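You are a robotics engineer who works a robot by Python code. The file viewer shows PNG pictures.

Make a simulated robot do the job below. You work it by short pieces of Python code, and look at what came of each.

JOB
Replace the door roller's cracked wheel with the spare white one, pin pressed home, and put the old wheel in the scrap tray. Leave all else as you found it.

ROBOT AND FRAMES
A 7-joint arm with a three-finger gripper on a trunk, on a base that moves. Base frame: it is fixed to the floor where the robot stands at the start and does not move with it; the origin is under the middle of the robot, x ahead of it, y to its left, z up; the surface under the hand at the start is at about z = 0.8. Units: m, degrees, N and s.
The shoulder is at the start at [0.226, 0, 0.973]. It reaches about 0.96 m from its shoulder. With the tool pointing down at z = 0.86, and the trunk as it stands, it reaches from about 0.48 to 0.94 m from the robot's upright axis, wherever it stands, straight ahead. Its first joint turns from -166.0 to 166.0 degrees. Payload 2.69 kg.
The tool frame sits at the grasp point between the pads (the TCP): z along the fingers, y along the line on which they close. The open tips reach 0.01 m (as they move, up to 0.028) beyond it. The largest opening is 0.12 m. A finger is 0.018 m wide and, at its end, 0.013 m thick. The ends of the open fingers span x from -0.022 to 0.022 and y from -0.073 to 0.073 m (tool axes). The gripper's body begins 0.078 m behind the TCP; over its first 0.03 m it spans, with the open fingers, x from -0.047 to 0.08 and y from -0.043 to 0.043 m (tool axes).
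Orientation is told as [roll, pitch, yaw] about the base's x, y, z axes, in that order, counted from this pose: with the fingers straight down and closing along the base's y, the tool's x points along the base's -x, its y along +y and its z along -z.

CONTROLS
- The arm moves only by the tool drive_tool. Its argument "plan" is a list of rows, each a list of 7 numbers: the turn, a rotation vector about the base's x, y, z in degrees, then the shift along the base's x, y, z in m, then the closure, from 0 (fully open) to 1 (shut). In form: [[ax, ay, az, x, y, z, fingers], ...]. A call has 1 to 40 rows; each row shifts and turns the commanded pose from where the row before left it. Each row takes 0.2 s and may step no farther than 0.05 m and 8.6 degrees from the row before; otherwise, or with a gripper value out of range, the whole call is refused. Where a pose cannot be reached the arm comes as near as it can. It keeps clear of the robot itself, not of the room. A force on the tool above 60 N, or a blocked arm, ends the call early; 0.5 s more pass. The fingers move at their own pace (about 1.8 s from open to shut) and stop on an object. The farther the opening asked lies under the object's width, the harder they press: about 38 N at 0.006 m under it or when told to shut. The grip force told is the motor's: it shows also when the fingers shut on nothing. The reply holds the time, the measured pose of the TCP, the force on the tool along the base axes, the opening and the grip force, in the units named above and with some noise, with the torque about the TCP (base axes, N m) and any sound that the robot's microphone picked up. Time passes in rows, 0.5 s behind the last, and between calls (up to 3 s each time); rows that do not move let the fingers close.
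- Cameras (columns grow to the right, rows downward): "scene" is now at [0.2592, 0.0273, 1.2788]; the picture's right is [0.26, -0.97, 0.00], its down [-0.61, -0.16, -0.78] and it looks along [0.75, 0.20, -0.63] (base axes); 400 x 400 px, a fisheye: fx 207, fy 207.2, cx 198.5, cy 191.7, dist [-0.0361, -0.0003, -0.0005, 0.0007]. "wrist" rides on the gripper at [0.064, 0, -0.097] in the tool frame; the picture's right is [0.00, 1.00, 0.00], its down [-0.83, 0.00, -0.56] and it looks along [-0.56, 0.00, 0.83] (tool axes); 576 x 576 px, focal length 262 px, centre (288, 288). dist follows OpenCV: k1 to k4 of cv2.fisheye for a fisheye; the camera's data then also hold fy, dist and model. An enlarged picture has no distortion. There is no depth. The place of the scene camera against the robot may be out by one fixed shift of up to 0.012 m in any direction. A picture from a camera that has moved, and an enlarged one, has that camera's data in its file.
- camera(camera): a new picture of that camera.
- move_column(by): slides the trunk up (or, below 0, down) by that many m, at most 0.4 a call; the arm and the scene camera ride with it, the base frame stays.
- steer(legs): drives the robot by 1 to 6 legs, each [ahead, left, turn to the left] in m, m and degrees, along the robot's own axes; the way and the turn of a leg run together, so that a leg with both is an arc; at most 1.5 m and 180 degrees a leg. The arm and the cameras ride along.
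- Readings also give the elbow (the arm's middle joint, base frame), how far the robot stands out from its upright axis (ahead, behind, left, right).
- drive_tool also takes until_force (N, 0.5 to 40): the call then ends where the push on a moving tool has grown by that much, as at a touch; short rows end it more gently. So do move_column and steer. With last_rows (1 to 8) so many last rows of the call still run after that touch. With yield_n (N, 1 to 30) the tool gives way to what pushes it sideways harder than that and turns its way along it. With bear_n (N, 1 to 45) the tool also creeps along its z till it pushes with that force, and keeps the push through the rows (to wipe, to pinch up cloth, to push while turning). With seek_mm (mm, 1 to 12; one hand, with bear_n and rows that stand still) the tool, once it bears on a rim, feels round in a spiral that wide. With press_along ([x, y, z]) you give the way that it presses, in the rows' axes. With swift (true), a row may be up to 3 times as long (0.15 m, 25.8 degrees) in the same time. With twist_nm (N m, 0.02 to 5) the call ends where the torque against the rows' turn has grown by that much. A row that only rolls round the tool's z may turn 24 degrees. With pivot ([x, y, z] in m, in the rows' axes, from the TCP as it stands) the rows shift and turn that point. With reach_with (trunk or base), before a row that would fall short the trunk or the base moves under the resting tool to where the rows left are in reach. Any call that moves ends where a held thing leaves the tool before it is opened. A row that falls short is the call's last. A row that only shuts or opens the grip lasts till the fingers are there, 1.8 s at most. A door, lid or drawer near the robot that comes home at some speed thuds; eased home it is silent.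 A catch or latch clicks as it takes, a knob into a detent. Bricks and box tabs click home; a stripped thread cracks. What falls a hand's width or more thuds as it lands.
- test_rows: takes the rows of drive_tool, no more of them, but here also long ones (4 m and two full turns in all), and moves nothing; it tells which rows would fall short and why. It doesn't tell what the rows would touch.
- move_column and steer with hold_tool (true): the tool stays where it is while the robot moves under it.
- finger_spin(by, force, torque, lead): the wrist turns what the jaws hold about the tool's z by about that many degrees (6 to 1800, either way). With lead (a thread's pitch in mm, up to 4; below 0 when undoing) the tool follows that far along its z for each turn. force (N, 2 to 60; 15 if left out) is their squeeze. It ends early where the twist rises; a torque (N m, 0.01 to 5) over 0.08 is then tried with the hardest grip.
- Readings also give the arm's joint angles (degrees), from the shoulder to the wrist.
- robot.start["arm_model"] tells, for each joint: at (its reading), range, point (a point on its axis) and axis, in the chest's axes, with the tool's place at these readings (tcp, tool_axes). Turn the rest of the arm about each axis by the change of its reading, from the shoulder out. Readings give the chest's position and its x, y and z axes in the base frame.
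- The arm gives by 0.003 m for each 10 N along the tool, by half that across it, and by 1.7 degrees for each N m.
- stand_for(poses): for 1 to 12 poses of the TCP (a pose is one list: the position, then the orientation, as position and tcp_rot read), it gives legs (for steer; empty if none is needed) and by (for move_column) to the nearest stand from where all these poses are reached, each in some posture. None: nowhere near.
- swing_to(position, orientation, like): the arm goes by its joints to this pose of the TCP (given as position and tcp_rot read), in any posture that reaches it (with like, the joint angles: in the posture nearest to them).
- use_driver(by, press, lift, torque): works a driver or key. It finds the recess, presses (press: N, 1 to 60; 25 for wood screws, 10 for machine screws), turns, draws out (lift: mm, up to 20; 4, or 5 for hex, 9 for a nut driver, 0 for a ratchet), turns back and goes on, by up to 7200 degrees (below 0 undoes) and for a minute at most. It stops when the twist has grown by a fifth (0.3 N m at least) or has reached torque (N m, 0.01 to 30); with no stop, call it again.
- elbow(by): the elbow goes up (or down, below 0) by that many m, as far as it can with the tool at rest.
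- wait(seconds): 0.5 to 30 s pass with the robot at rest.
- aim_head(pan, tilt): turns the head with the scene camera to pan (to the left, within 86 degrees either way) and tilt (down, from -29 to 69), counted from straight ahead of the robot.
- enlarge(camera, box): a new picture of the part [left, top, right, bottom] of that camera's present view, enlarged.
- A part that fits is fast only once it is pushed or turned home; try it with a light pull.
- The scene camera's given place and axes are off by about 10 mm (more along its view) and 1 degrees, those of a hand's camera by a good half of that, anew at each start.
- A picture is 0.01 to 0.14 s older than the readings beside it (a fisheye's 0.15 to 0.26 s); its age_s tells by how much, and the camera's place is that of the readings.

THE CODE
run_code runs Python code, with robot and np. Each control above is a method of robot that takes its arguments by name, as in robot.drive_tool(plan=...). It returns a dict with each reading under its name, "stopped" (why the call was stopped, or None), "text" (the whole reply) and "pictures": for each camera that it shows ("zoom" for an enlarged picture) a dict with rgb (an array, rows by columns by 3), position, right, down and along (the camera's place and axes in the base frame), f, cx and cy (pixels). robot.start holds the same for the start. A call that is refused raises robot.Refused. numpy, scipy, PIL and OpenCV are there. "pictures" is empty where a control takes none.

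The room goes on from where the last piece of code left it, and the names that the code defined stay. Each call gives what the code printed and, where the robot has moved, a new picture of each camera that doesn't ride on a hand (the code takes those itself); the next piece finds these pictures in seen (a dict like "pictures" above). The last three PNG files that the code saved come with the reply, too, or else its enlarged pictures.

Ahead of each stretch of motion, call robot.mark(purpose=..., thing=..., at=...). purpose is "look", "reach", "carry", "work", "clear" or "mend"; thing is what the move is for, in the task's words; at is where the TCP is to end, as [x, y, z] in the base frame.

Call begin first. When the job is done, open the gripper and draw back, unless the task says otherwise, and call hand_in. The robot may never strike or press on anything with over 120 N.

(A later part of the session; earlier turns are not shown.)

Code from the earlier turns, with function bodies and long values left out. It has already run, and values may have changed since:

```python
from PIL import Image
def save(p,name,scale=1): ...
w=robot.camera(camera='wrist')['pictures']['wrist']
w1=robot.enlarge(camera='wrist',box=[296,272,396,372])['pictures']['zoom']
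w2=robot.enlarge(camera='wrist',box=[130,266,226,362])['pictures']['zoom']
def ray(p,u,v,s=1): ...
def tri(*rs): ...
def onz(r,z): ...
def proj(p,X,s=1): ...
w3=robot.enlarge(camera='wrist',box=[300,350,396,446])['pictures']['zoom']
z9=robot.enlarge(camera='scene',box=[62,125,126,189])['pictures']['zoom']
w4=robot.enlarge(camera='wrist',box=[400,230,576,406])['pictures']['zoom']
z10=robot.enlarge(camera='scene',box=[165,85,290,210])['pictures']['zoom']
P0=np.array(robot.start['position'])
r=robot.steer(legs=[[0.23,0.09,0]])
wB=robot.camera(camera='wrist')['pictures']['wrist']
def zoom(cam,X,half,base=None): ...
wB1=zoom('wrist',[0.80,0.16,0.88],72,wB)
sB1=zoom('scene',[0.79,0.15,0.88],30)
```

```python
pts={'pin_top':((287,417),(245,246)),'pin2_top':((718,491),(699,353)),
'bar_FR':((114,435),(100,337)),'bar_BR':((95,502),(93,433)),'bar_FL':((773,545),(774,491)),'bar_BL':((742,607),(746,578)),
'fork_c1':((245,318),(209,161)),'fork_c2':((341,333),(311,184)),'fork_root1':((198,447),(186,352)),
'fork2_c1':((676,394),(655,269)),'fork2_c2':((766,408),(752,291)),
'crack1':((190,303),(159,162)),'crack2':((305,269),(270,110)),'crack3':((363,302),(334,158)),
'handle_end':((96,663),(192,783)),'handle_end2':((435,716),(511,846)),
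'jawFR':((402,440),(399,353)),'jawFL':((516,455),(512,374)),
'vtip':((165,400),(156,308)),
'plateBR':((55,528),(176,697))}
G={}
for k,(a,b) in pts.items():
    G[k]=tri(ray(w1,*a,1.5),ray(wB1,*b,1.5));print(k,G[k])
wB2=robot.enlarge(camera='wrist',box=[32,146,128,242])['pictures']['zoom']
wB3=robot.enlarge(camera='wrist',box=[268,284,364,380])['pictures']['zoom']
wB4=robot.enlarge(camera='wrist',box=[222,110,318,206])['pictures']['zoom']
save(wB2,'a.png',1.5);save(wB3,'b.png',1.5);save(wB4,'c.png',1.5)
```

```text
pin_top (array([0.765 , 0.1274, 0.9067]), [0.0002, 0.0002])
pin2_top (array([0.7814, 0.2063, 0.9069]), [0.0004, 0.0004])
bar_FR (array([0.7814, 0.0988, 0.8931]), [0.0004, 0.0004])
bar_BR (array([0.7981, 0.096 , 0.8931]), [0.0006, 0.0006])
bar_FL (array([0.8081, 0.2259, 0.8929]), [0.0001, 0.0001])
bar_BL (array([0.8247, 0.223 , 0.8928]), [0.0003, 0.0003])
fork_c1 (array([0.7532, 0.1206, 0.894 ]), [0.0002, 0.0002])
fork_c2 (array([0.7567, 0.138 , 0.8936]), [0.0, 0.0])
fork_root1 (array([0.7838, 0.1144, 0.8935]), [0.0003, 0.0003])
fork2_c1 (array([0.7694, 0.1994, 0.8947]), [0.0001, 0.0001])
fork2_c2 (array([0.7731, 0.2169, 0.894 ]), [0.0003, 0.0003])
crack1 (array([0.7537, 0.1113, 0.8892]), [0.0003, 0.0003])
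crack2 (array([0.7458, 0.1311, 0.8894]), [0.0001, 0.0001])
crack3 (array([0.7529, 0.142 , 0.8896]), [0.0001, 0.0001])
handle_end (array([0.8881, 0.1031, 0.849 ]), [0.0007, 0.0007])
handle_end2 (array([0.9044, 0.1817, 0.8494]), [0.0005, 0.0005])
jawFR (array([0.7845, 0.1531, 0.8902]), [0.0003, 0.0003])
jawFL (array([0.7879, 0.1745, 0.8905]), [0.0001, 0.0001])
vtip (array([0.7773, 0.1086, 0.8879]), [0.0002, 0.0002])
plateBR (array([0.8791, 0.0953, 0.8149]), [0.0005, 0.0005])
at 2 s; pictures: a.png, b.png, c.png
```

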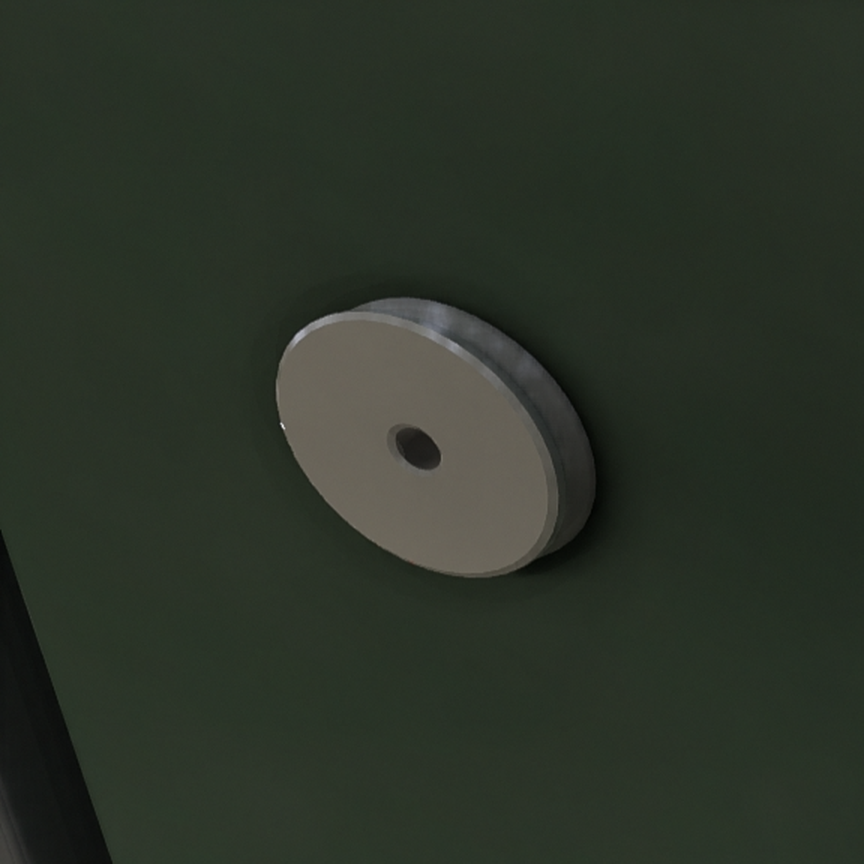

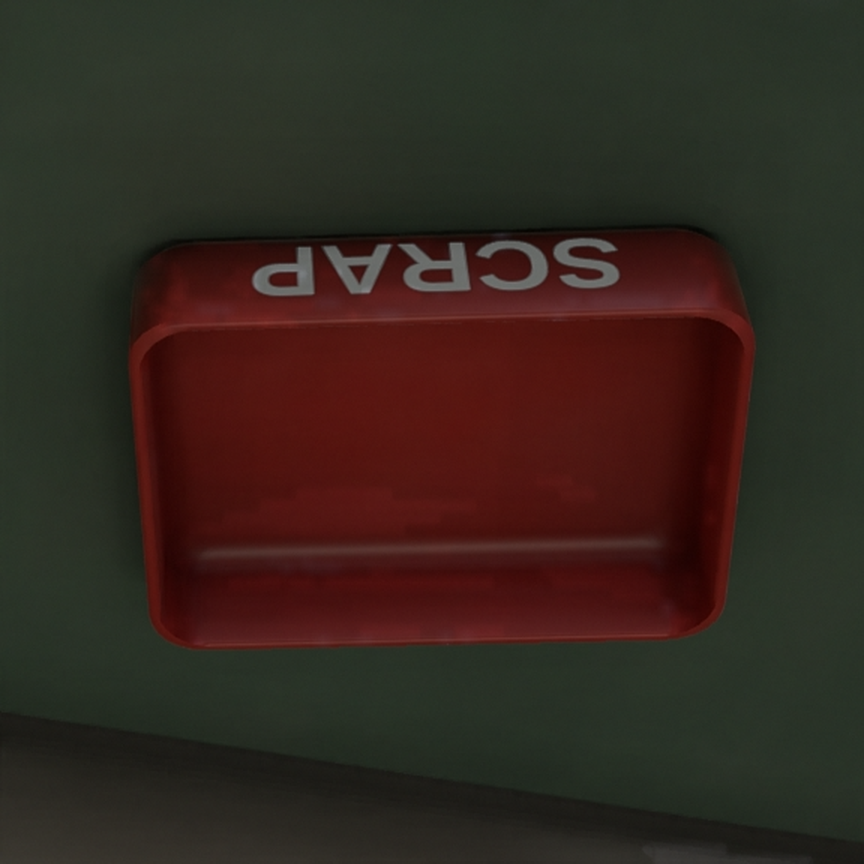

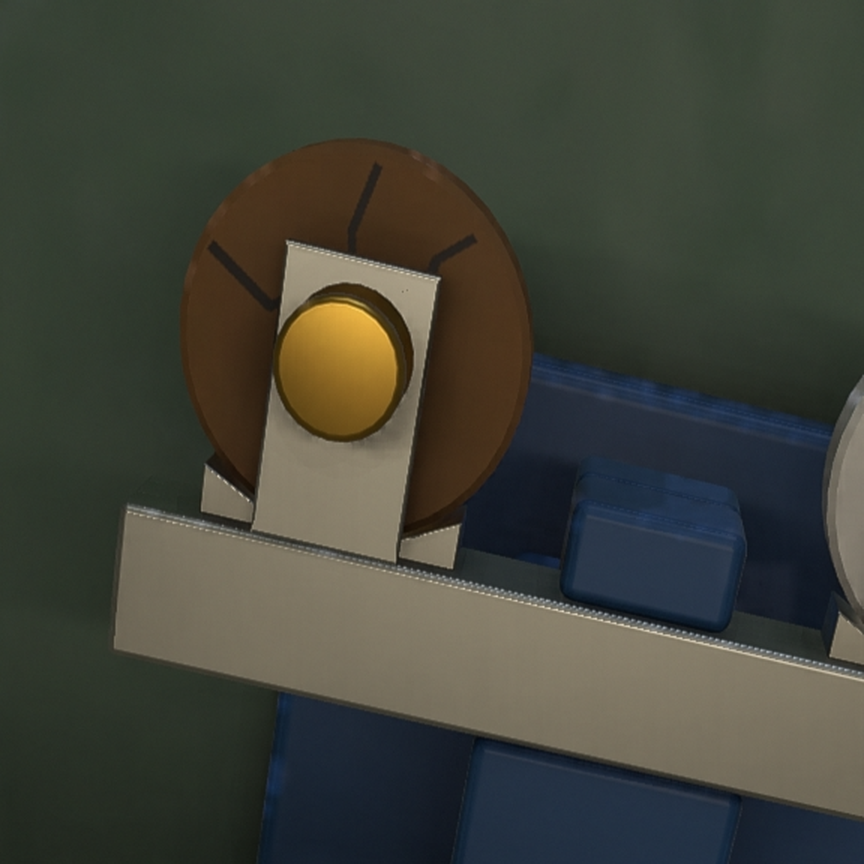

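```python
import cv2
print('spare',tri(ray(w2,429,446,1.5),ray(wB2,414,447,1.5)))
for k,(a,b) in {'P':((297,350),(254,283)),'Atop':((386,358),(399,292)),'c1':((203,391),(143,333)),'c2':((686,388),(742,321)),'c3':((646,579),(712,626)),'c4':((203,586),(167,638))}.items():
    print(k,tri(ray(w3,*a,1.5),ray(wB3,*b,1.5)))
def plan_view(p,C,yaw,half=0.04,N=800):
    # picture up = away from robot (v), picture left = +u
    c,s=np.cos(np.radians(yaw)),np.sin(np.radians(yaw))
    V=np.array([c,s,0]);U=np.array([-s,c,0])
    g=(np.arange(N)-(N-1)/2)*2*half/N
    X=np.array(C)[None,None]-g[:,None,None]*V-g[None,:,None]*U
    d=X-p['position'];a=d@p['along']
    mu=(p['cx']+p['f']*(d@p['right'])/a).astype(np.float32);mv=(p['cy']+p['f']*(d@p['down'])/a).astype(np.float32)
    return cv2.remap(p['rgb'],mu,mv,cv2.INTER_CUBIC)
def grid(im,half,step=0.005):
    im=im.copy();N=im.shape[0];k=N/2/half
    n=int(half/step)
    for i in range(-n,n+1):
        for j in range(-n,n+1):
            cv2.circle(im,(int(round(N/2+i*step*k)),int(round(N/2+j*step*k))),2 if (i==0 or j==0) else 1,(0,255,255),-1)
    return im
a=plan_view(wB4,[0.765,0.1274,0.8893],-11.8);Image.fromarray(grid(a,0.04)).save('a.png')
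b=plan_view(w1,[0.765,0.1274,0.8893],-11.8);Image.fromarray(grid(b,0.04)).save('b.png')
sp=tri(ray(w2,429,446,1.5),ray(wB2,414,447,1.5))[0]
c=plan_view(wB2,sp,0);Image.fromarray(grid(c,0.04)).save('c.png')
```

```text
spare (array([ 0.8338, -0.148 ,  0.8165]), [0.0013, 0.0013])
P (array([1.0506, 0.1739, 0.8237]), [0.0006, 0.0006])
Atop (array([1.0581, 0.2021, 0.8193]), [0.0027, 0.0027])
c1 (array([1.0607, 0.15  , 0.8287]), [0.0001, 0.0001])
c2 (array([1.0523, 0.2746, 0.8331]), [0.0002, 0.0002])
c3 (array([1.1461, 0.2817, 0.8303]), [0.0008, 0.0008])
c4 (array([1.1512, 0.1562, 0.8301]), [0.0009, 0.0009])
at 2 s; pictures: a.png, b.png, c.png
```

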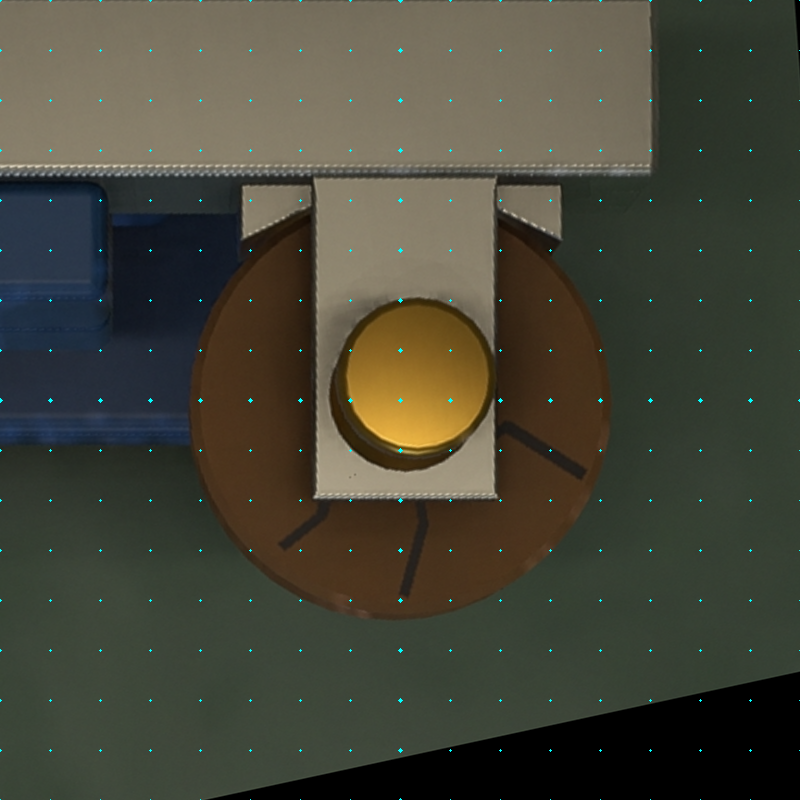

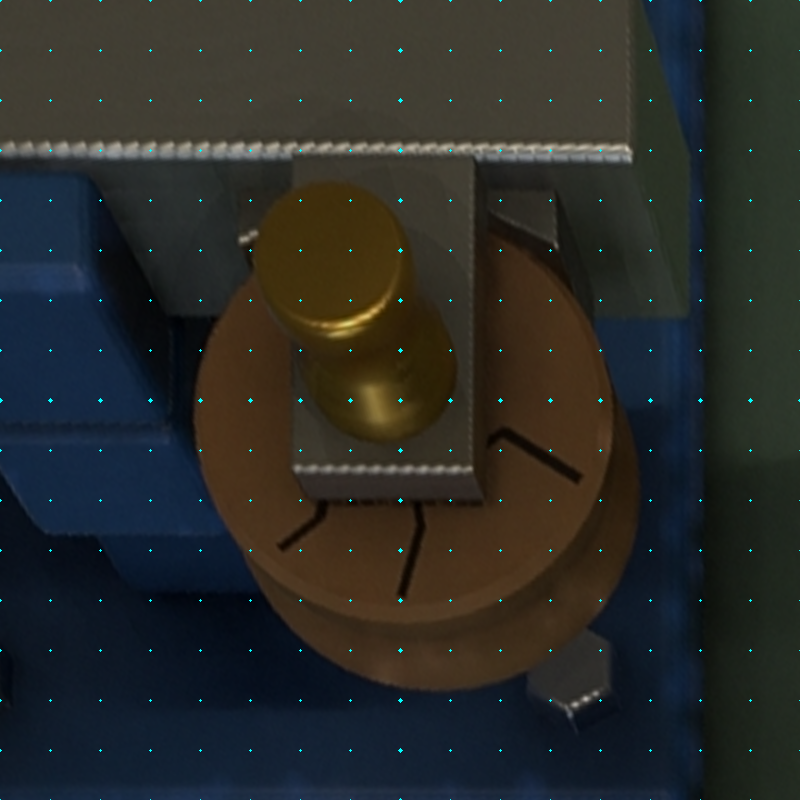

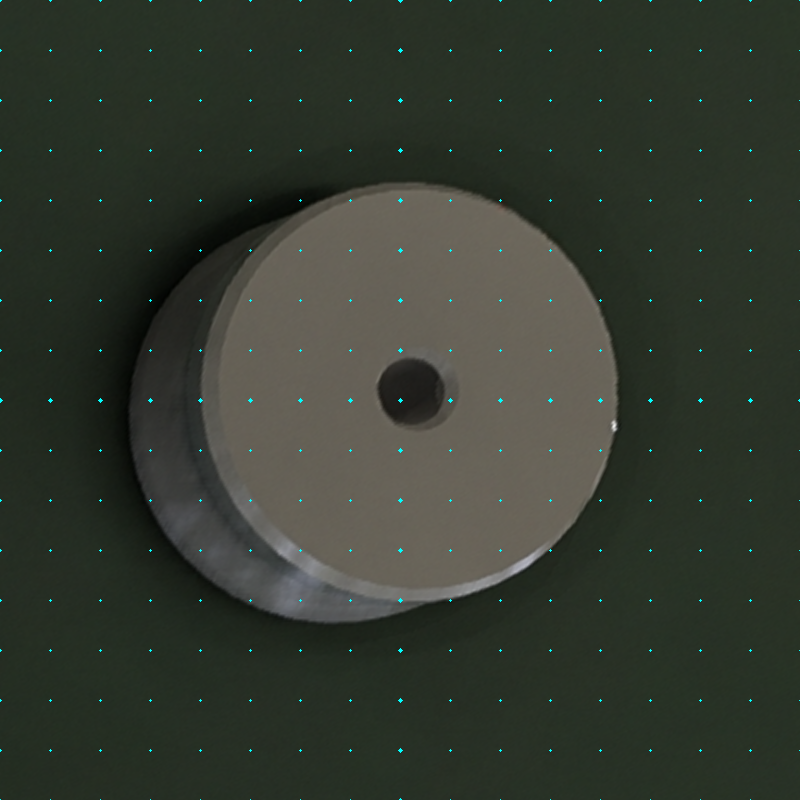

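```python
rs=[robot.camera(camera='wrist') for i in range(8)]
print(rs[0].keys()); print(rs[0]['text'])
for q in rs:
    p=q['pictures']['wrist'];print(q.get('position'),q.get('tcp_rot'),p['position'],p['along'],p['right'])
fL=robot.enlarge(camera='wrist',box=[85,240,181,336])['pictures']['zoom']
fR=robot.enlarge(camera='wrist',box=[390,240,486,336])['pictures']['zoom']
save(fL,'a.png',1.5);save(fR,'b.png',1.5)
```

```text
dict_keys(['stopped', 'text', 'taken', 'pictures'])
taken
None None [0.7331 0.1567 1.2086] [ 0.5532  0.0016 -0.833 ] [-0.0067  1.     -0.0024]
None None [0.7331 0.1567 1.2086] [ 0.5532  0.0016 -0.833 ] [-0.0067  1.     -0.0024]
None None [0.7331 0.1567 1.2086] [ 0.5532  0.0016 -0.833 ] [-0.0067  1.     -0.0024]
None None [0.7331 0.1567 1.2086] [ 0.5532  0.0016 -0.833 ] [-0.0067  1.     -0.0024]
None None [0.7331 0.1567 1.2086] [ 0.5532  0.0016 -0.833 ] [-0.0067  1.     -0.0024]
None None [0.7331 0.1567 1.2086] [ 0.5532  0.0016 -0.833 ] [-0.0067  1.     -0.0024]
None None [0.7331 0.1567 1.2086] [ 0.5532  0.0016 -0.833 ] [-0.0067  1.     -0.0024]
None None [0.7331 0.1567 1.2086] [ 0.5532  0.0016 -0.833 ] [-0.0067  1.     -0.0024]
at 2 s; pictures: a.png, b.png
```

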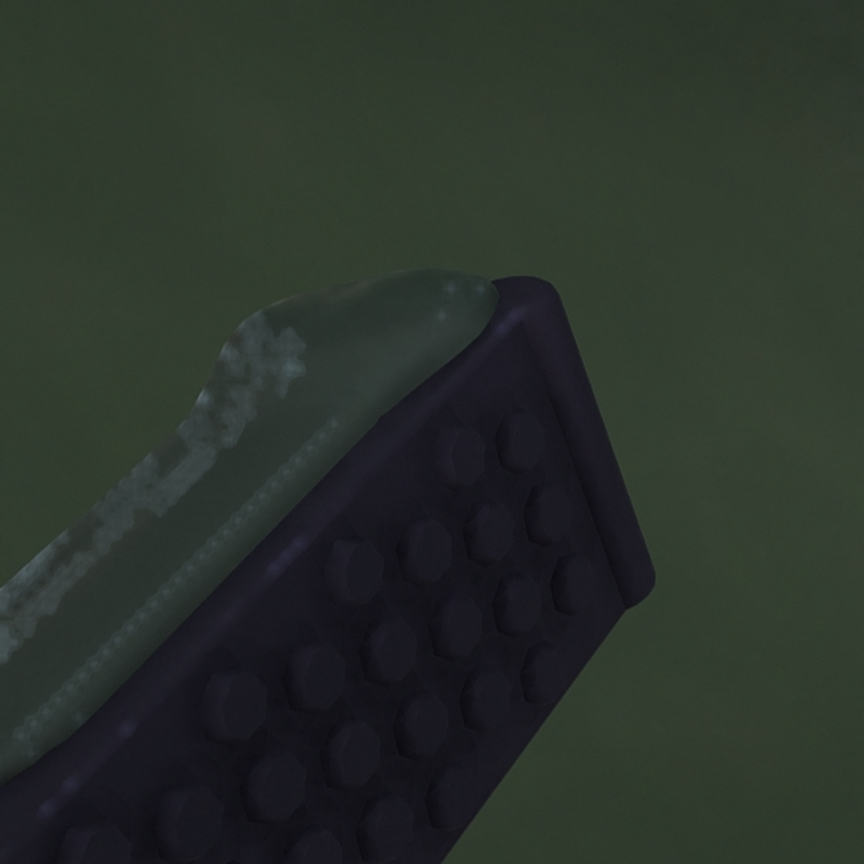

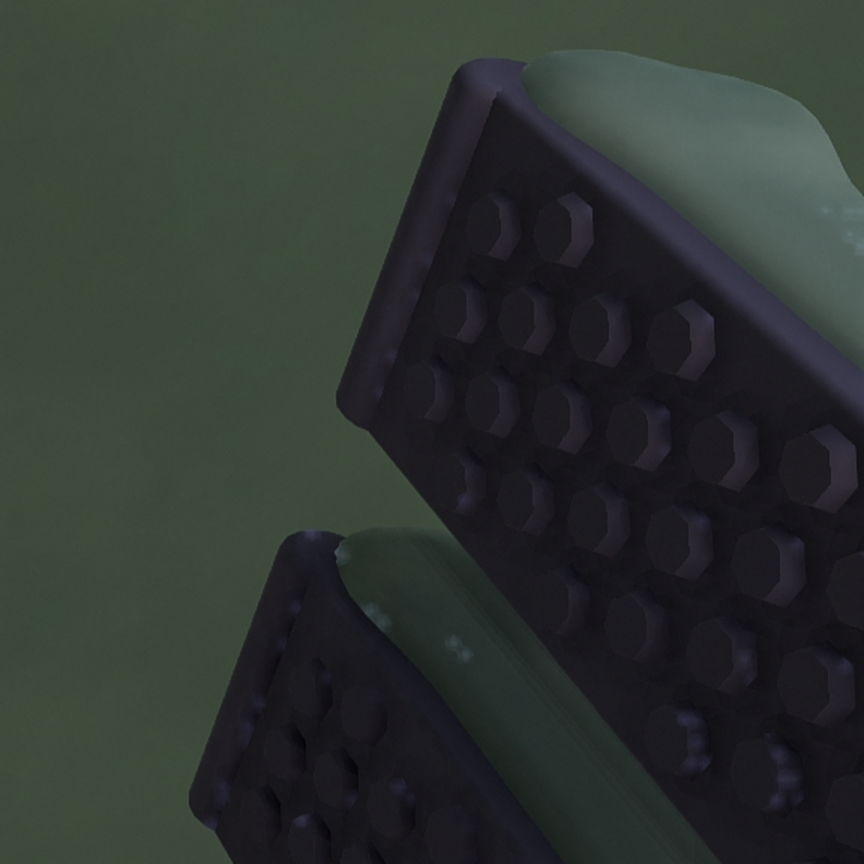

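```python
from scipy.spatial.transform import Rotation as Rot
from scipy.optimize import least_squares
R0=np.diag([-1.,1,-1])
def Rtool(rpy): return Rot.from_euler('xyz',rpy,degrees=True).as_matrix()@R0
def camR(p): return np.array([p['right'],p['down'],p['along']]).T
for rd,p in ((robot.start,w),(r,wB)):
    Rt=Rtool(rd['tcp_rot'])
    print(Rt.T@(p['position']-np.array(rd['position'])),'\n',(Rt.T@camR(p)).T.round(4))
print(robot.start['arm_model']['tcp'],robot.start['chest position'])
a_=np.arctan2(0.56,0.83)
RcN=np.array([[0,1,0],[-np.cos(a_),0,-np.sin(a_)],[-np.sin(a_),0,np.cos(a_)]]).T
tcN=np.array([0.064,0,-0.097])
def cray(p,u,v,s=1):
    u=(u+0.5)/s-0.5; v=(v+0.5)/s-0.5
    return np.array([(u-p['cx'])/p['f'],(v-p['cy'])/p['f'],1])
obs=[(fL,(553,277),(0.009,-0.06,0.01)),(fL,(660,592),(-0.009,-0.06,0.01)),
(fR,(460,60),(0.022,0.06,0.01)),(fR,(331,412),(0.004,0.06,0.01)),(fR,(286,531),(-0.004,0.06,0.01)),(fR,(184,810),(-0.022,0.06,0.01))]
for p,uv,X in obs:
    d=RcN@cray(p,*uv,1.5);t=(X[1]-tcN[1])/d[1];print(X,(tcN+t*d).round(4))
```

```text
[ 0.0635  0.     -0.0946] 
 [[ 6.800e-03  1.000e+00 -7.000e-04]
 [-8.304e-01  5.300e-03 -5.571e-01]
 [-5.571e-01  4.300e-03  8.304e-01]]
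[ 0.06434439 -0.0008883  -0.09807599] 
 [[ 4.900e-03  1.000e+00  2.400e-03]
 [-8.311e-01  5.300e-03 -5.561e-01]
 [-5.561e-01  6.000e-04  8.311e-01]]
[0.4435, 0.065, 0.1392] [0.1261, 0.0012, 0.9731]
(0.009, -0.06, 0.01) [ 0.0079 -0.06   -0.0008]
(-0.009, -0.06, 0.01) [-0.0107 -0.06   -0.001 ]
(0.022, 0.06, 0.01) [ 0.0199  0.06   -0.0027]
(0.004, 0.06, 0.01) [ 0.0014  0.06   -0.0024]
(-0.004, 0.06, 0.01) [-0.0059  0.06   -0.0022]
(-0.022, 0.06, 0.01) [-0.0249  0.06   -0.0019]
at 2 s; pictures: none, as the robot has not moved
```

```python
LOG=[]
cur={'pos':np.array(r['position']),'rpy':np.array(r['tcp_rot'],float),'c':0.0}
def brief(q):
    print('pos',q['position'],'rot',q['tcp_rot'],'F',q['ft_force'],'T',q['ft_torque'],'w',q['width'],'grip',q['gripper_force'],'stopped',q['stopped'])
    extra=[l for l in q['text'].split('\n') if not any(l.startswith(k) for k in ('time','position','tcp_rot','ft_','width','gripper_force','elbow','stands out','chest axes','head pan','robot x'))]
    print('   ',' | '.join(extra))
def drive(rows,**kw):
    q=robot.drive_tool(plan=[[float(x) for x in row] for row in rows],**kw)
    cur['pos']=np.array(q['position']);cur['rpy']=np.array(q['tcp_rot'],float);cur['c']=rows[-1][6];cur['q']=q
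    brief(q);return q
def path_rows(pts,rpy=None,c=None,speed=0.03,n=None,cfrac=(0,1),rfrac=(0,1),start=None,round_r=0.02):
    P=[np.array(cur['pos'] if start is None else start,float)]+[np.array(p,float) for p in pts]
    D=[P[0]]
    for i in range(1,len(P)-1):
        a,b,cc=P[i-1],P[i],P[i+1];rr=min(round_r,np.linalg.norm(b-a)/2,np.linalg.norm(cc-b)/2)
        p0=b+(a-b)/np.linalg.norm(a-b)*rr;p2=b+(cc-b)/np.linalg.norm(cc-b)*rr
        for t in np.linspace(0,1,9): D.append((1-t)**2*p0+2*t*(1-t)*b+t*t*p2)
    D.append(P[-1]);D=np.array(D)
    s=np.r_[0,np.cumsum(np.linalg.norm(np.diff(D,axis=0),axis=1)+1e-9)]
    rv=np.zeros(3) if rpy is None else (Rot.from_euler('xyz',rpy,degrees=True)*Rot.from_euler('xyz',cur['rpy'],degrees=True).inv()).as_rotvec(degrees=True)
    if n is None: n=max(2,int(np.ceil(1.3*s[-1]/speed)),int(np.ceil(1.4*np.linalg.norm(rv)/7/(rfrac[1]-rfrac[0]))))
    t=np.linspace(0,1,n+1);e=0.5*t+0.5*(3*t*t-2*t**3)
    X=np.array([np.interp(e*s[-1],s,D[:,k]) for k in range(3)]).T
    fr=np.clip((e-rfrac[0])/(rfrac[1]-rfrac[0]),0,1);fc=np.clip((t-cfrac[0])/(cfrac[1]-cfrac[0]),0,1)
    c0=cur['c'];c1=c0 if c is None else c
    return [[*(rv*(fr[i+1]-fr[i])),*(X[i+1]-X[i]),c0+(c1-c0)*fc[i+1]] for i in range(n)]
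def snap(tag):
    p=robot.camera(camera='wrist')['pictures']['wrist']
    q=cur['q'];Rt=Rtool(q['tcp_rot'])
    print(tag,'cam in tool',(Rt.T@(p['position']-np.array(q['position']))).round(4),Rot.from_matrix(Rt.T@camR(p)@RcN.T).as_rotvec(degrees=True).round(2))
    LOG.append((tag,q,p));return p
robot.mark(purpose='reach',thing="pin of the cracked wheel",at=[0.765,0.127,0.955])
q=drive(path_rows([[0.765,0.1274,0.955]],rpy=[0,0,12],c=0.72,n=8,cfrac=(0,0.8)))
wC=snap('C')
wC1=zoom('wrist',[0.765,0.1274,0.91],80,wC)
sC1=zoom('scene',[0.765,0.1274,0.915],30,q['pictures'].get('scene'))
save(wC,'a.png');save(wC1,'b.png',1.5);save(sC1,'c.png',2)
```

```text
pos [0.7643, 0.1258, 0.9566] rot [0.2, -0.2, 11.8] F [0.7, 0.1, 0.6] T [0.01, -0.02, 0.02] w 0.0338 grip 0.0 stopped None
    joint angles: [62.9, 106.3, -58.3, 127.4, -57.2, 103.1, -118.6] | joints allow a turn about the tool's z of: [60.0, -60.0] | trunk travel left (down, up): [-0.55, 0.063] | chest position: [0.3536, 0.0915, 0.971]
C cam in tool [ 0.0645 -0.002  -0.095 ] [-0.06  0.19 -0.23]
at 4 s; pictures: scene, a.png, b.png, c.png
```

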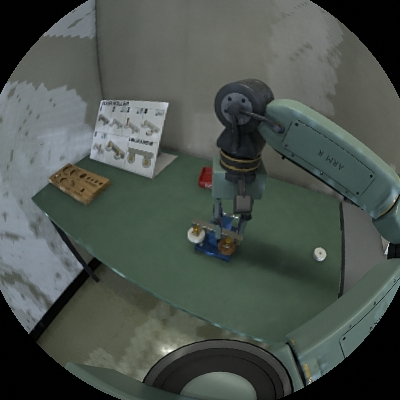

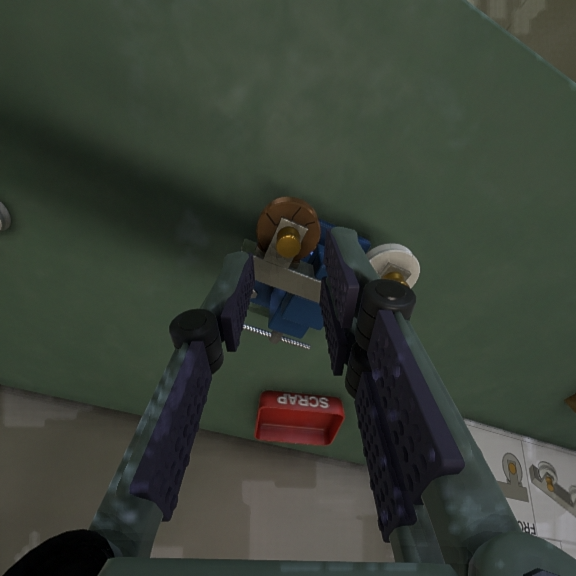

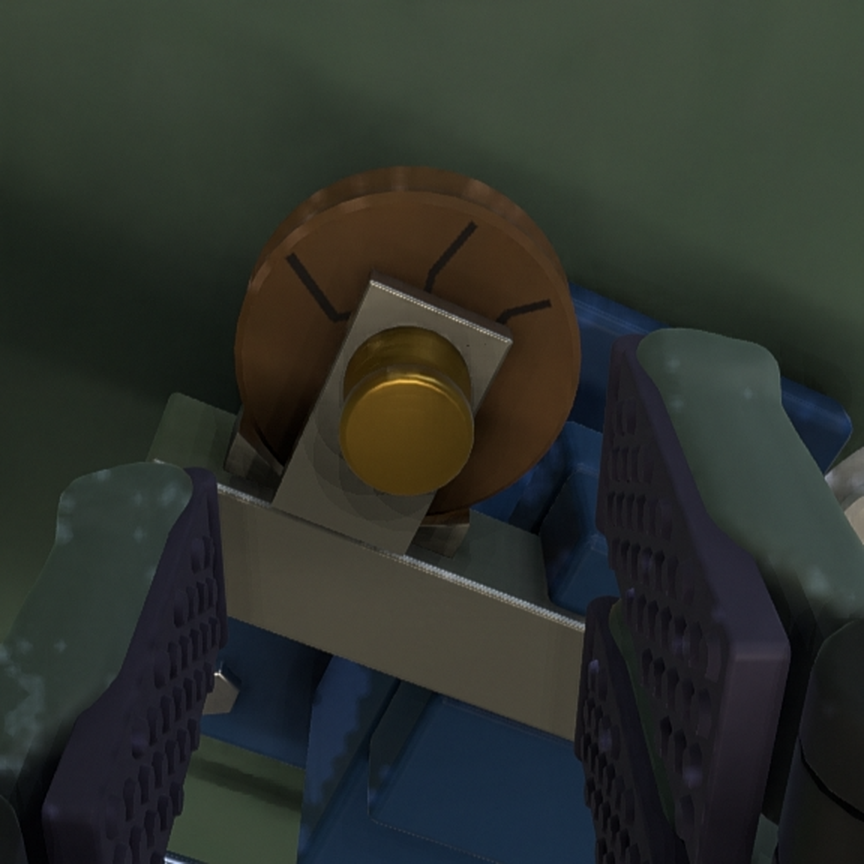

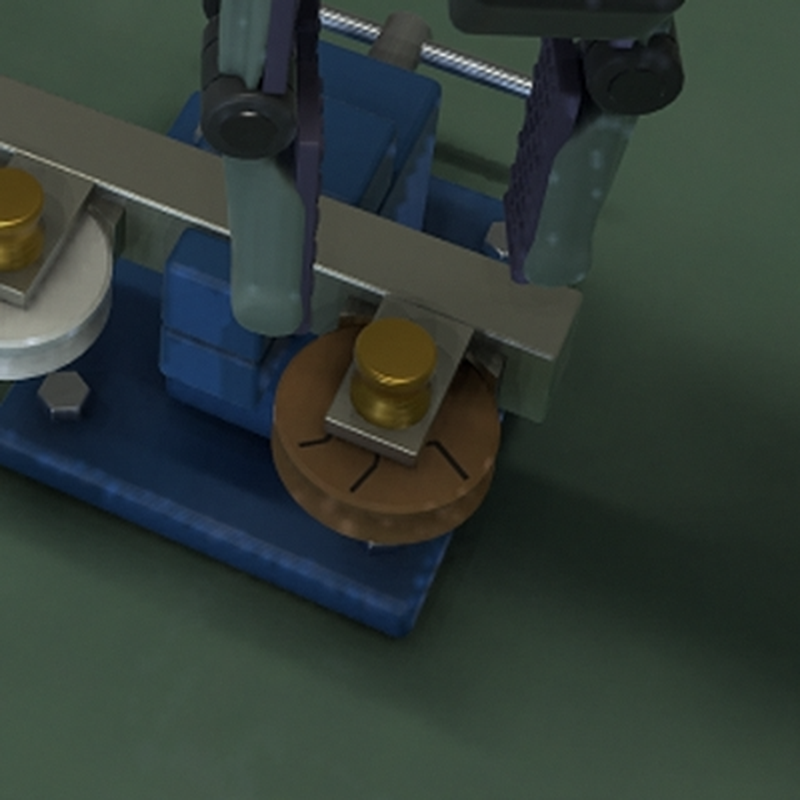

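```python
C3={'pin_top':((287,417),(245,246),(407,436)),'fork_c1':((245,318),(209,161),(372,277)),'fork_c2':((341,333),(311,184),(513,341)),
'fork_root1':((198,447),(186,352),(270,506)),'crack1':((190,303),(159,162),(290,256)),'crack2':((305,269),(270,110),(474,224)),'crack3':((363,302),(334,158),(550,303))}
for k,(a,b,c) in C3.items():
    print(k,tri(ray(w1,*a,1.5),ray(wB1,*b,1.5),ray(wC1,*c,1.5)), 'pred in C',proj(wC1,G[k][0],1.5).round(0),c)
# fingertips in nominal tool frame
for uv,y in (((215,470),-0.0169),((229,607),-0.0169),((615,336),0.0169),((596,522),0.0169),((590,600),0.0169)):
    d=RcN@cray(wC1,*uv,1.5);print(uv,[(tcN+d*(z-tcN[2])/d[2]).round(4) for z in (0.016,0.022,0.028)])
fC=robot.enlarge(camera='wrist',box=[232,220,352,340])['pictures']['zoom']
im=(np.clip(fC['rgb']/255.,0,1)**0.6*255).astype(np.uint8)
Image.fromarray(im).resize((1152,1152),Image.LANCZOS).save('a.png')
```

```text
pin_top (array([0.7658, 0.1267, 0.9067]), [0.0012, 0.0009, 0.002]) pred in C [430. 421.] (407, 436)
fork_c1 (array([0.7538, 0.1199, 0.8938]), [0.001, 0.0007, 0.0016]) pred in C [392. 268.] (372, 277)
fork_c2 (array([0.7576, 0.1375, 0.8932]), [0.0009, 0.001, 0.0019]) pred in C [533. 326.] (513, 341)
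fork_root1 (array([0.7844, 0.1136, 0.894 ]), [0.0015, 0.0008, 0.0022]) pred in C [294. 493.] (270, 506)
crack1 (array([0.7544, 0.1106, 0.8892]), [0.0013, 0.0008, 0.002]) pred in C [313. 242.] (290, 256)
crack2 (array([0.7467, 0.1304, 0.8888]), [0.001, 0.001, 0.0019]) pred in C [496. 211.] (474, 224)
crack3 (array([0.7538, 0.1414, 0.8889]), [0.001, 0.001, 0.0019]) pred in C [572. 290.] (550, 303)
(215, 470) [array([ 0.0079, -0.0168,  0.016 ]), array([ 0.0049, -0.0177,  0.022 ]), array([ 0.0019, -0.0186,  0.028 ])]
(229, 607) [array([-0.0063, -0.0166,  0.016 ]), array([-0.0101, -0.0174,  0.022 ]), array([-0.0138, -0.0183,  0.028 ])]
(615, 336) [array([0.0203, 0.0175, 0.016 ]), array([0.0179, 0.0184, 0.022 ]), array([0.0156, 0.0194, 0.028 ])]
(596, 522) [array([0.0027, 0.0172, 0.016 ]), array([-0.0006,  0.0181,  0.022 ]), array([-0.0038,  0.0191,  0.028 ])]
(590, 600) [array([-0.0056,  0.0173,  0.016 ]), array([-0.0093,  0.0182,  0.022 ]), array([-0.013 ,  0.0191,  0.028 ])]
at 4 s; pictures: a.png
```

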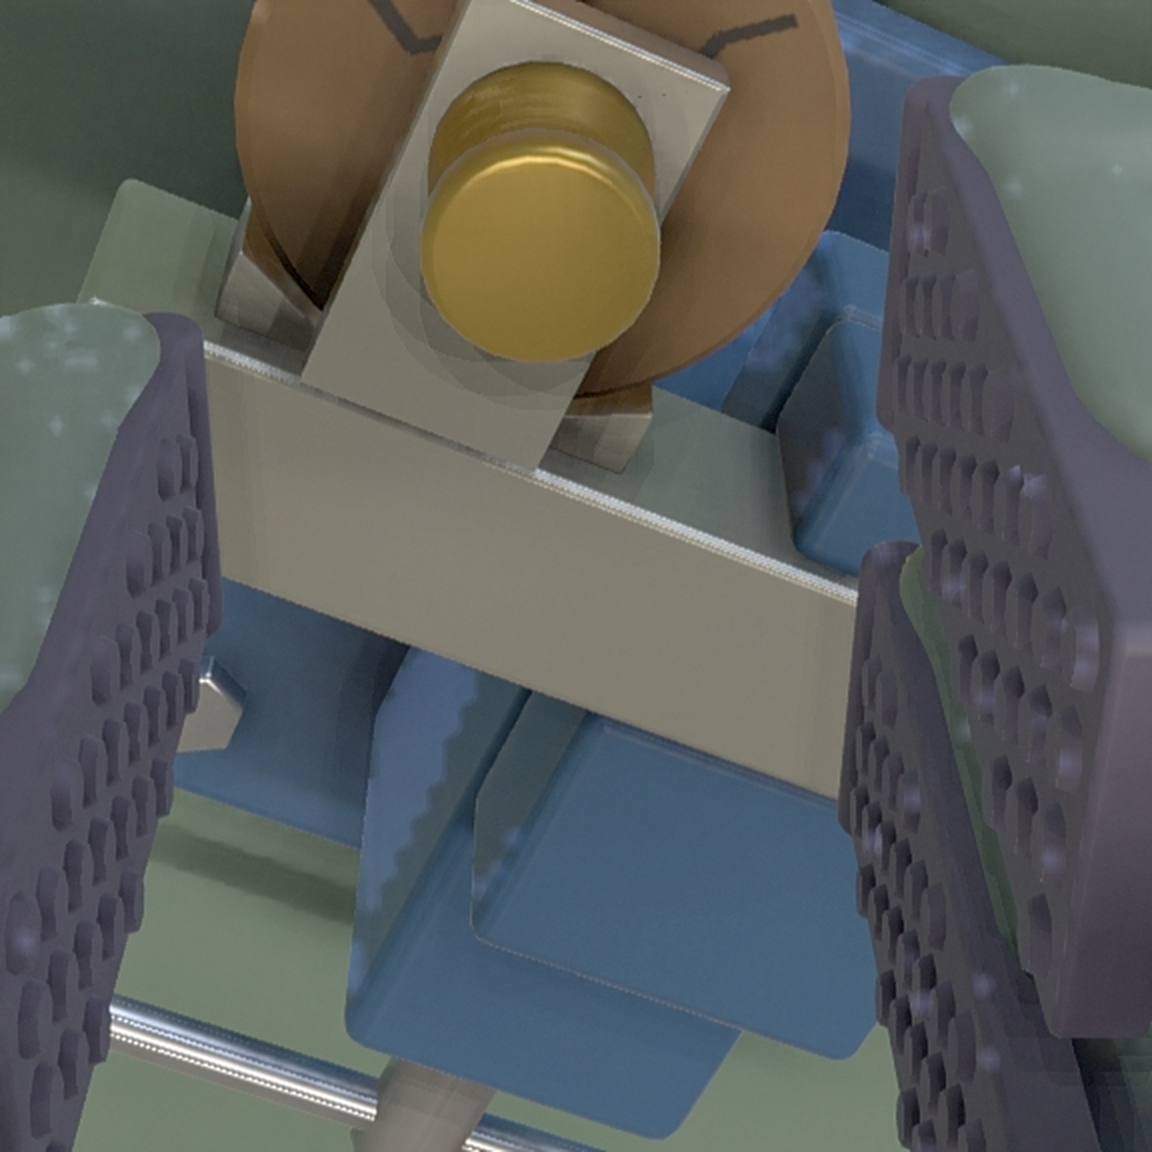

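```python
OBS=[] # (viewtag, picture, name, u, v, scale)
def add(tag,p,s,d):
    for k,uv in d.items(): OBS.append((tag,p,k,uv[0],uv[1],s))
for k,(a,b) in pts.items():
    if k in('jawFR','jawFL','vtip','plateBR','pin_top','pin2_top'): continue
    add('A',w1,1.5,{k:a});add('B',wB1,1.5,{k:b})
for k,(a,b,c) in C3.items():
    if k!='pin_top': add('C',wC1,1.5,{k:c})
add('A',w2,1.5,{'spare':(429,446)});add('B',wB2,1.5,{'spare':(414,447)})
add('A',w3,1.5,{'P':(297,350)});add('B',wB3,1.5,{'P':(254,283)})
wC2=robot.enlarge(camera='wrist',box=[252,368,348,464])['pictures']['zoom']
wC3=robot.enlarge(camera='wrist',box=[228,290,324,386])['pictures']['zoom']
save(wC2,'a.png',1.5);save(wC3,'b.png',1.5)
def BA(sp=0.0003,sr=0.05,verbose=True,skip=()):
    O=[o for o in OBS if o[0] not in skip]
    tags=sorted({o[0] for o in O});names=sorted({o[2] for o in O if sum(1 for x in O if x[2]==o[2])>1})
    O=[o for o in O if o[2] in names]
    X0=np.array([tri(*[ray(o[1],o[3],o[4],o[5]) for o in O if o[2]==n])[0] for n in names])
    def unpack(x): return x[:6],x[6:6+6*len(tags)].reshape(-1,6),x[6+6*len(tags):].reshape(-1,3)
    def pose(p,m,e):
        Rg=camR(p);U_,_,Vt=np.linalg.svd(Rg);Rg=U_@Vt
        return np.array(p['position'])+Rg@m[:3]+e[:3],Rot.from_rotvec(e[3:]).as_matrix()@Rg@Rot.from_rotvec(m[3:]).as_matrix()
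    def f(x):
        m,E,X=unpack(x);res=[]
        cache={}
        for t,p,n,u,v,s in O:
            if t not in cache: cache[t]=pose(p,m,E[tags.index(t)])
            c,Rw=cache[t];d=Rw.T@(X[names.index(n)]-c)
            res+=list((d[:2]/d[2]-cray(p,u,v,s)[:2])*262/0.3)
        return np.r_[res,m[:3]/0.006,m[3:]/np.radians(0.6),(E[:,:3]/sp).ravel(),(E[:,3:]/np.radians(sr)).ravel()]
    so=least_squares(f,np.r_[np.zeros(6+6*len(tags)),X0.ravel()],x_scale=0.001,loss='soft_l1')
    m,E,X=unpack(so.x)
    if verbose:
        print('cost',so.cost.round(1),'n',len(O),'mount t(cam)',m[:3].round(4),'tool',(RcN@m[:3]).round(4),'rot',np.degrees(m[3:]).round(2))
        for t,e in zip(tags,E): print(' ',t,(e[:3]*1000).round(2),np.degrees(e[3:]).round(2))
        rr=so.fun[:2*len(O)].reshape(-1,2)*0.3
        print('  big',[(o[0],o[2],x.round(1).tolist()) for o,x in zip(O,rr) if np.abs(x).max()>0.6])
    return m,dict(zip(tags,E)),dict(zip(names,X))
m,E,X=BA()
m,E,X=BA(0.001,0.2)
```

```text
cost 5.8 n 38 mount t(cam) [-0.0045  0.0039  0.0026] tool [-0.0047 -0.0045  0.    ] rot [-0.84 -0.27 -0.17]
  A [-0.03 -0.01  0.05] [-0.01 -0.01 -0.01]
  B [-0.01 -0.04 -0.07] [0.01 0.01 0.01]
  C [0.04 0.05 0.02] [ 0.   -0.    0.01]
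  big []
cost 4.7 n 38 mount t(cam) [-0.0011  0.0024  0.0017] tool [-0.003  -0.0011  0.0001] rot [-0.61 -0.12 -0.2 ]
  A [-0.1  -0.01  0.34] [-0.08 -0.06 -0.07]
  B [-0.01 -0.41 -0.36] [0.01 0.02 0.01]
  C [0.11 0.42 0.02] [ 0.04 -0.    0.08]
  big []
at 4 s; pictures: a.png, b.png
```

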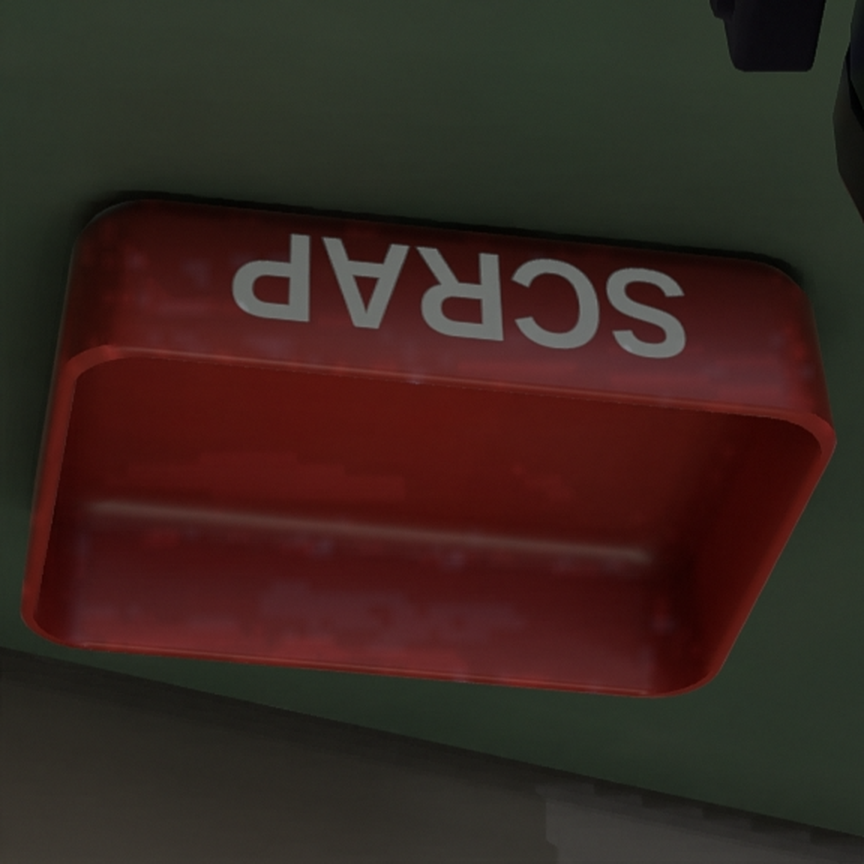

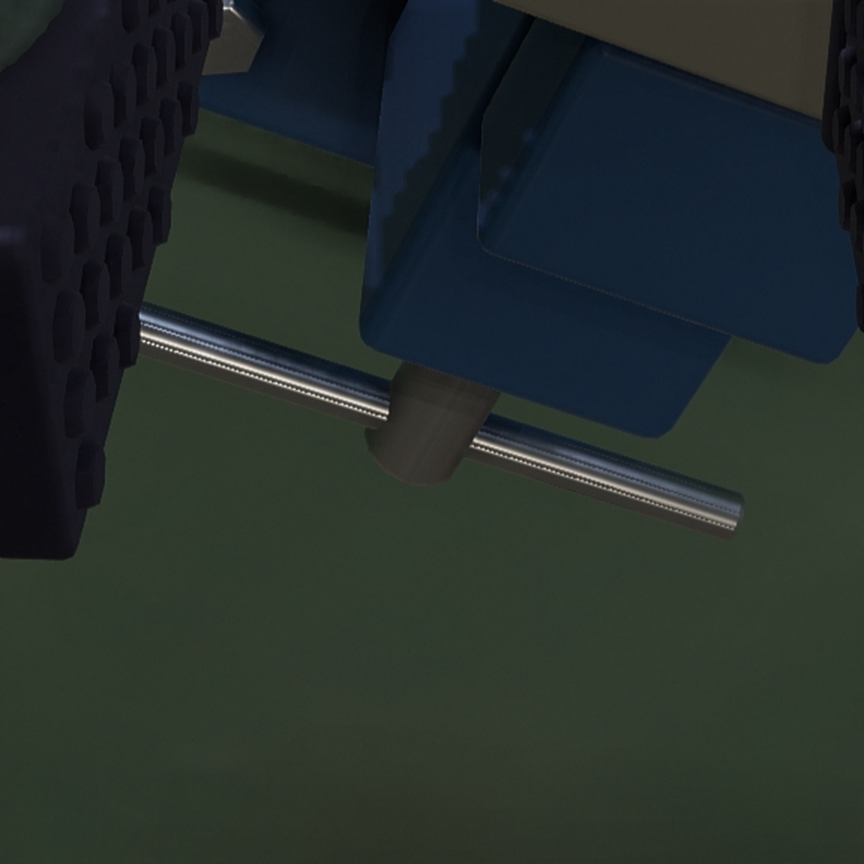

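```python
add('A',w3,1.5,{'Ptl':(341,358),'Rtl':(471,357),'Rbl':(469,304)})
add('B',wB3,1.5,{'Ptl':(313,295),'Rtl':(469,291),'Rbl':(465,242)})
add('C',wC2,1.5,{'Ptl':(308,322),'Rtl':(503,342),'Rbl':(499,254),'P':(232,290)})
add('C',wC3,1.5,{'handle_end2':(738,517)})
m,E,X=BA(0.001,0.2)
m,E,X=BA(0.0003,0.05)
for k,v in X.items(): print(k,v.round(4))
def fix(p,tag=None,mm=None):
    mm=m if mm is None else mm
    e=E[tag] if tag in E else np.zeros(6)
    Rg=camR(p);U_,_,Vt=np.linalg.svd(Rg);Rg=U_@Vt
    Rw=Rot.from_rotvec(e[3:]).as_matrix()@Rg@Rot.from_rotvec(mm[3:]).as_matrix()
    o=dict(p);o['position']=np.array(p['position'])+Rg@mm[:3]+e[:3];o['right'],o['down'],o['along']=Rw.T
    return o
print('pin top',tri(ray(fix(w1,'A'),287,417,1.5),ray(fix(wB1,'B'),245,246,1.5),ray(fix(wC1,'C'),407,436,1.5)))
pc=fix(fC,'C')
for uv in ((200,315),(222,628),(908,80),(876,418),(866,545),(838,825)):
    print(uv,[onz(ray(pc,*uv,2),z) for z in (0.944,0.941,0.938)])
```

```text
cost 9.9 n 49 mount t(cam) [-0.0006  0.0015  0.0011] tool [-0.0019 -0.0006  0.0001] rot [-0.81 -0.17 -0.32]
  A [-0.05  0.05  0.36] [-0.11  0.06 -0.11]
  B [-0.01 -0.31 -0.32] [0.04 0.01 0.06]
  C [ 0.06  0.26 -0.04] [ 0.05 -0.15  0.05]
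  big [('A', 'Rbl', [-0.8, 0.0])]
cost 13.3 n 49 mount t(cam) [-0.0014  0.0004  0.0001] tool [-0.0004 -0.0014 -0.0001] rot [-0.82 -0.51 -0.39]
  A [-0.06 -0.02  0.02] [-0.04  0.03 -0.04]
  B [ 0.04  0.02 -0.13] [0.03 0.   0.02]
  C [0.02 0.   0.1 ] [ 0.01 -0.04  0.01]
  big [('A', 'Rbl', [-1.1, -0.0])]
P [1.0574 0.1682 0.8274]
Ptl [1.0571 0.1806 0.8313]
Rbl [1.0548 0.2137 0.8159]
Rtl [1.0547 0.2132 0.832 ]
bar_BL [0.8289 0.2177 0.896 ]
bar_BR [0.8029 0.0912 0.8965]
bar_FL [0.8124 0.2208 0.8956]
bar_FR [0.7863 0.0941 0.8961]
crack1 [0.7588 0.1065 0.8918]
crack2 [0.7508 0.1263 0.8916]
crack3 [0.7579 0.1372 0.8918]
fork2_c1 [0.7741 0.1943 0.8969]
fork2_c2 [0.7776 0.2119 0.8962]
fork_c1 [0.7579 0.116  0.8959]
fork_c2 [0.7615 0.1334 0.8963]
fork_root1 [0.7887 0.1095 0.8966]
handle_end [0.8931 0.0979 0.854 ]
handle_end2 [0.9087 0.1763 0.8543]
spare [ 0.8404 -0.1542  0.822 ]
pin top (array([0.7697, 0.1228, 0.9093]), [0.0001, 0.0001, 0.0001])
(200, 315) [array([0.7597, 0.1041, 0.944 ]), array([0.7613, 0.104 , 0.941 ]), array([0.7629, 0.1039, 0.938 ])]
(222, 628) [array([0.7774, 0.1077, 0.944 ]), array([0.7795, 0.1076, 0.941 ]), array([0.7816, 0.1076, 0.938 ])]
(908, 80) [array([0.7412, 0.1337, 0.944 ]), array([0.7423, 0.1344, 0.941 ]), array([0.7434, 0.135 , 0.938 ])]
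(876, 418) [array([0.7582, 0.1372, 0.944 ]), array([0.7598, 0.138 , 0.941 ]), array([0.7614, 0.1388, 0.938 ])]
(866, 545) [array([0.7654, 0.1388, 0.944 ]), array([0.7672, 0.1396, 0.941 ]), array([0.7689, 0.1405, 0.938 ])]
(838, 825) [array([0.7832, 0.1424, 0.944 ]), array([0.7854, 0.1433, 0.941 ]), array([0.7877, 0.1443, 0.938 ])]
at 4 s; pictures: none, as the robot has not moved
```

```python
def tool_from_cam(p):
    Rg=camR(p);U_,_,Vt=np.linalg.svd(Rg);Rg=U_@Vt
    Rt=Rg@RcN.T
    return np.array(p['position'])-Rt@tcN, Rot.from_matrix(Rt@R0.T).as_euler('xyz',degrees=True)
for t,p in (('A',w),('B',wB),('C',wC)): print(t,*[x.round(4) for x in tool_from_cam(p)])
def rel(d,**kw):
    return path_rows([np.array(cur['pos'])+np.array(x) for x in (d if np.ndim(d)==2 else [d])],**kw)
robot.mark(purpose='reach',thing="pin of the cracked wheel",at=[0.7677,0.1275,0.912])
q=drive(rel([[0.0027,0.0005,-0.012],[0.0027,0.0005,-0.028]],c=0.82,n=4))
wD=snap('D');print(*[x.round(4) for x in tool_from_cam(wD)])
def bright(p,name,s=1.5,g=0.65):
    im=(np.clip(p['rgb']/255.,0,1)**g*255).astype(np.uint8)
    Image.fromarray(im).resize((int(im.shape[1]*s),int(im.shape[0]*s)),Image.LANCZOS).save(name)
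wD1=robot.enlarge(camera='wrist',box=[218,200,358,340])['pictures']['zoom']
sD1=zoom('scene',[0.765,0.1274,0.905],18,q['pictures'].get('scene'))
bright(wD1,'a.png');bright(sD1,'b.png',2)
```

```text
A [0.5692 0.0642 1.1098] [0.0378 0.1504 0.3896]
B [0.7964 0.1569 1.1111] [-0.1383  0.4196  0.3786]
C [0.7638 0.1241 0.9544] [ 0.2608 -0.0149 12.0352]
pos [0.7663, 0.1262, 0.9293] rot [-0.3, -0.1, 12.1] F [1.0, 0.5, 0.4] T [0.02, -0.02, 0.04] w 0.0217 grip 0.1 stopped None
    joint angles: [62.6, 104.5, -61.6, 129.8, -60.6, 101.3, -118.1] | joints allow a turn about the tool's z of: [70.0, -60.0] | trunk travel left (down, up): [-0.55, 0.063] | chest position: [0.3535, 0.0915, 0.971]
D cam in tool [ 0.0646 -0.0011 -0.0955] [-0.09  0.12 -0.15]
[0.7657 0.1252 0.9277] [-0.212   0.0171 12.2494]
at 5 s; pictures: scene, a.png, b.png
```

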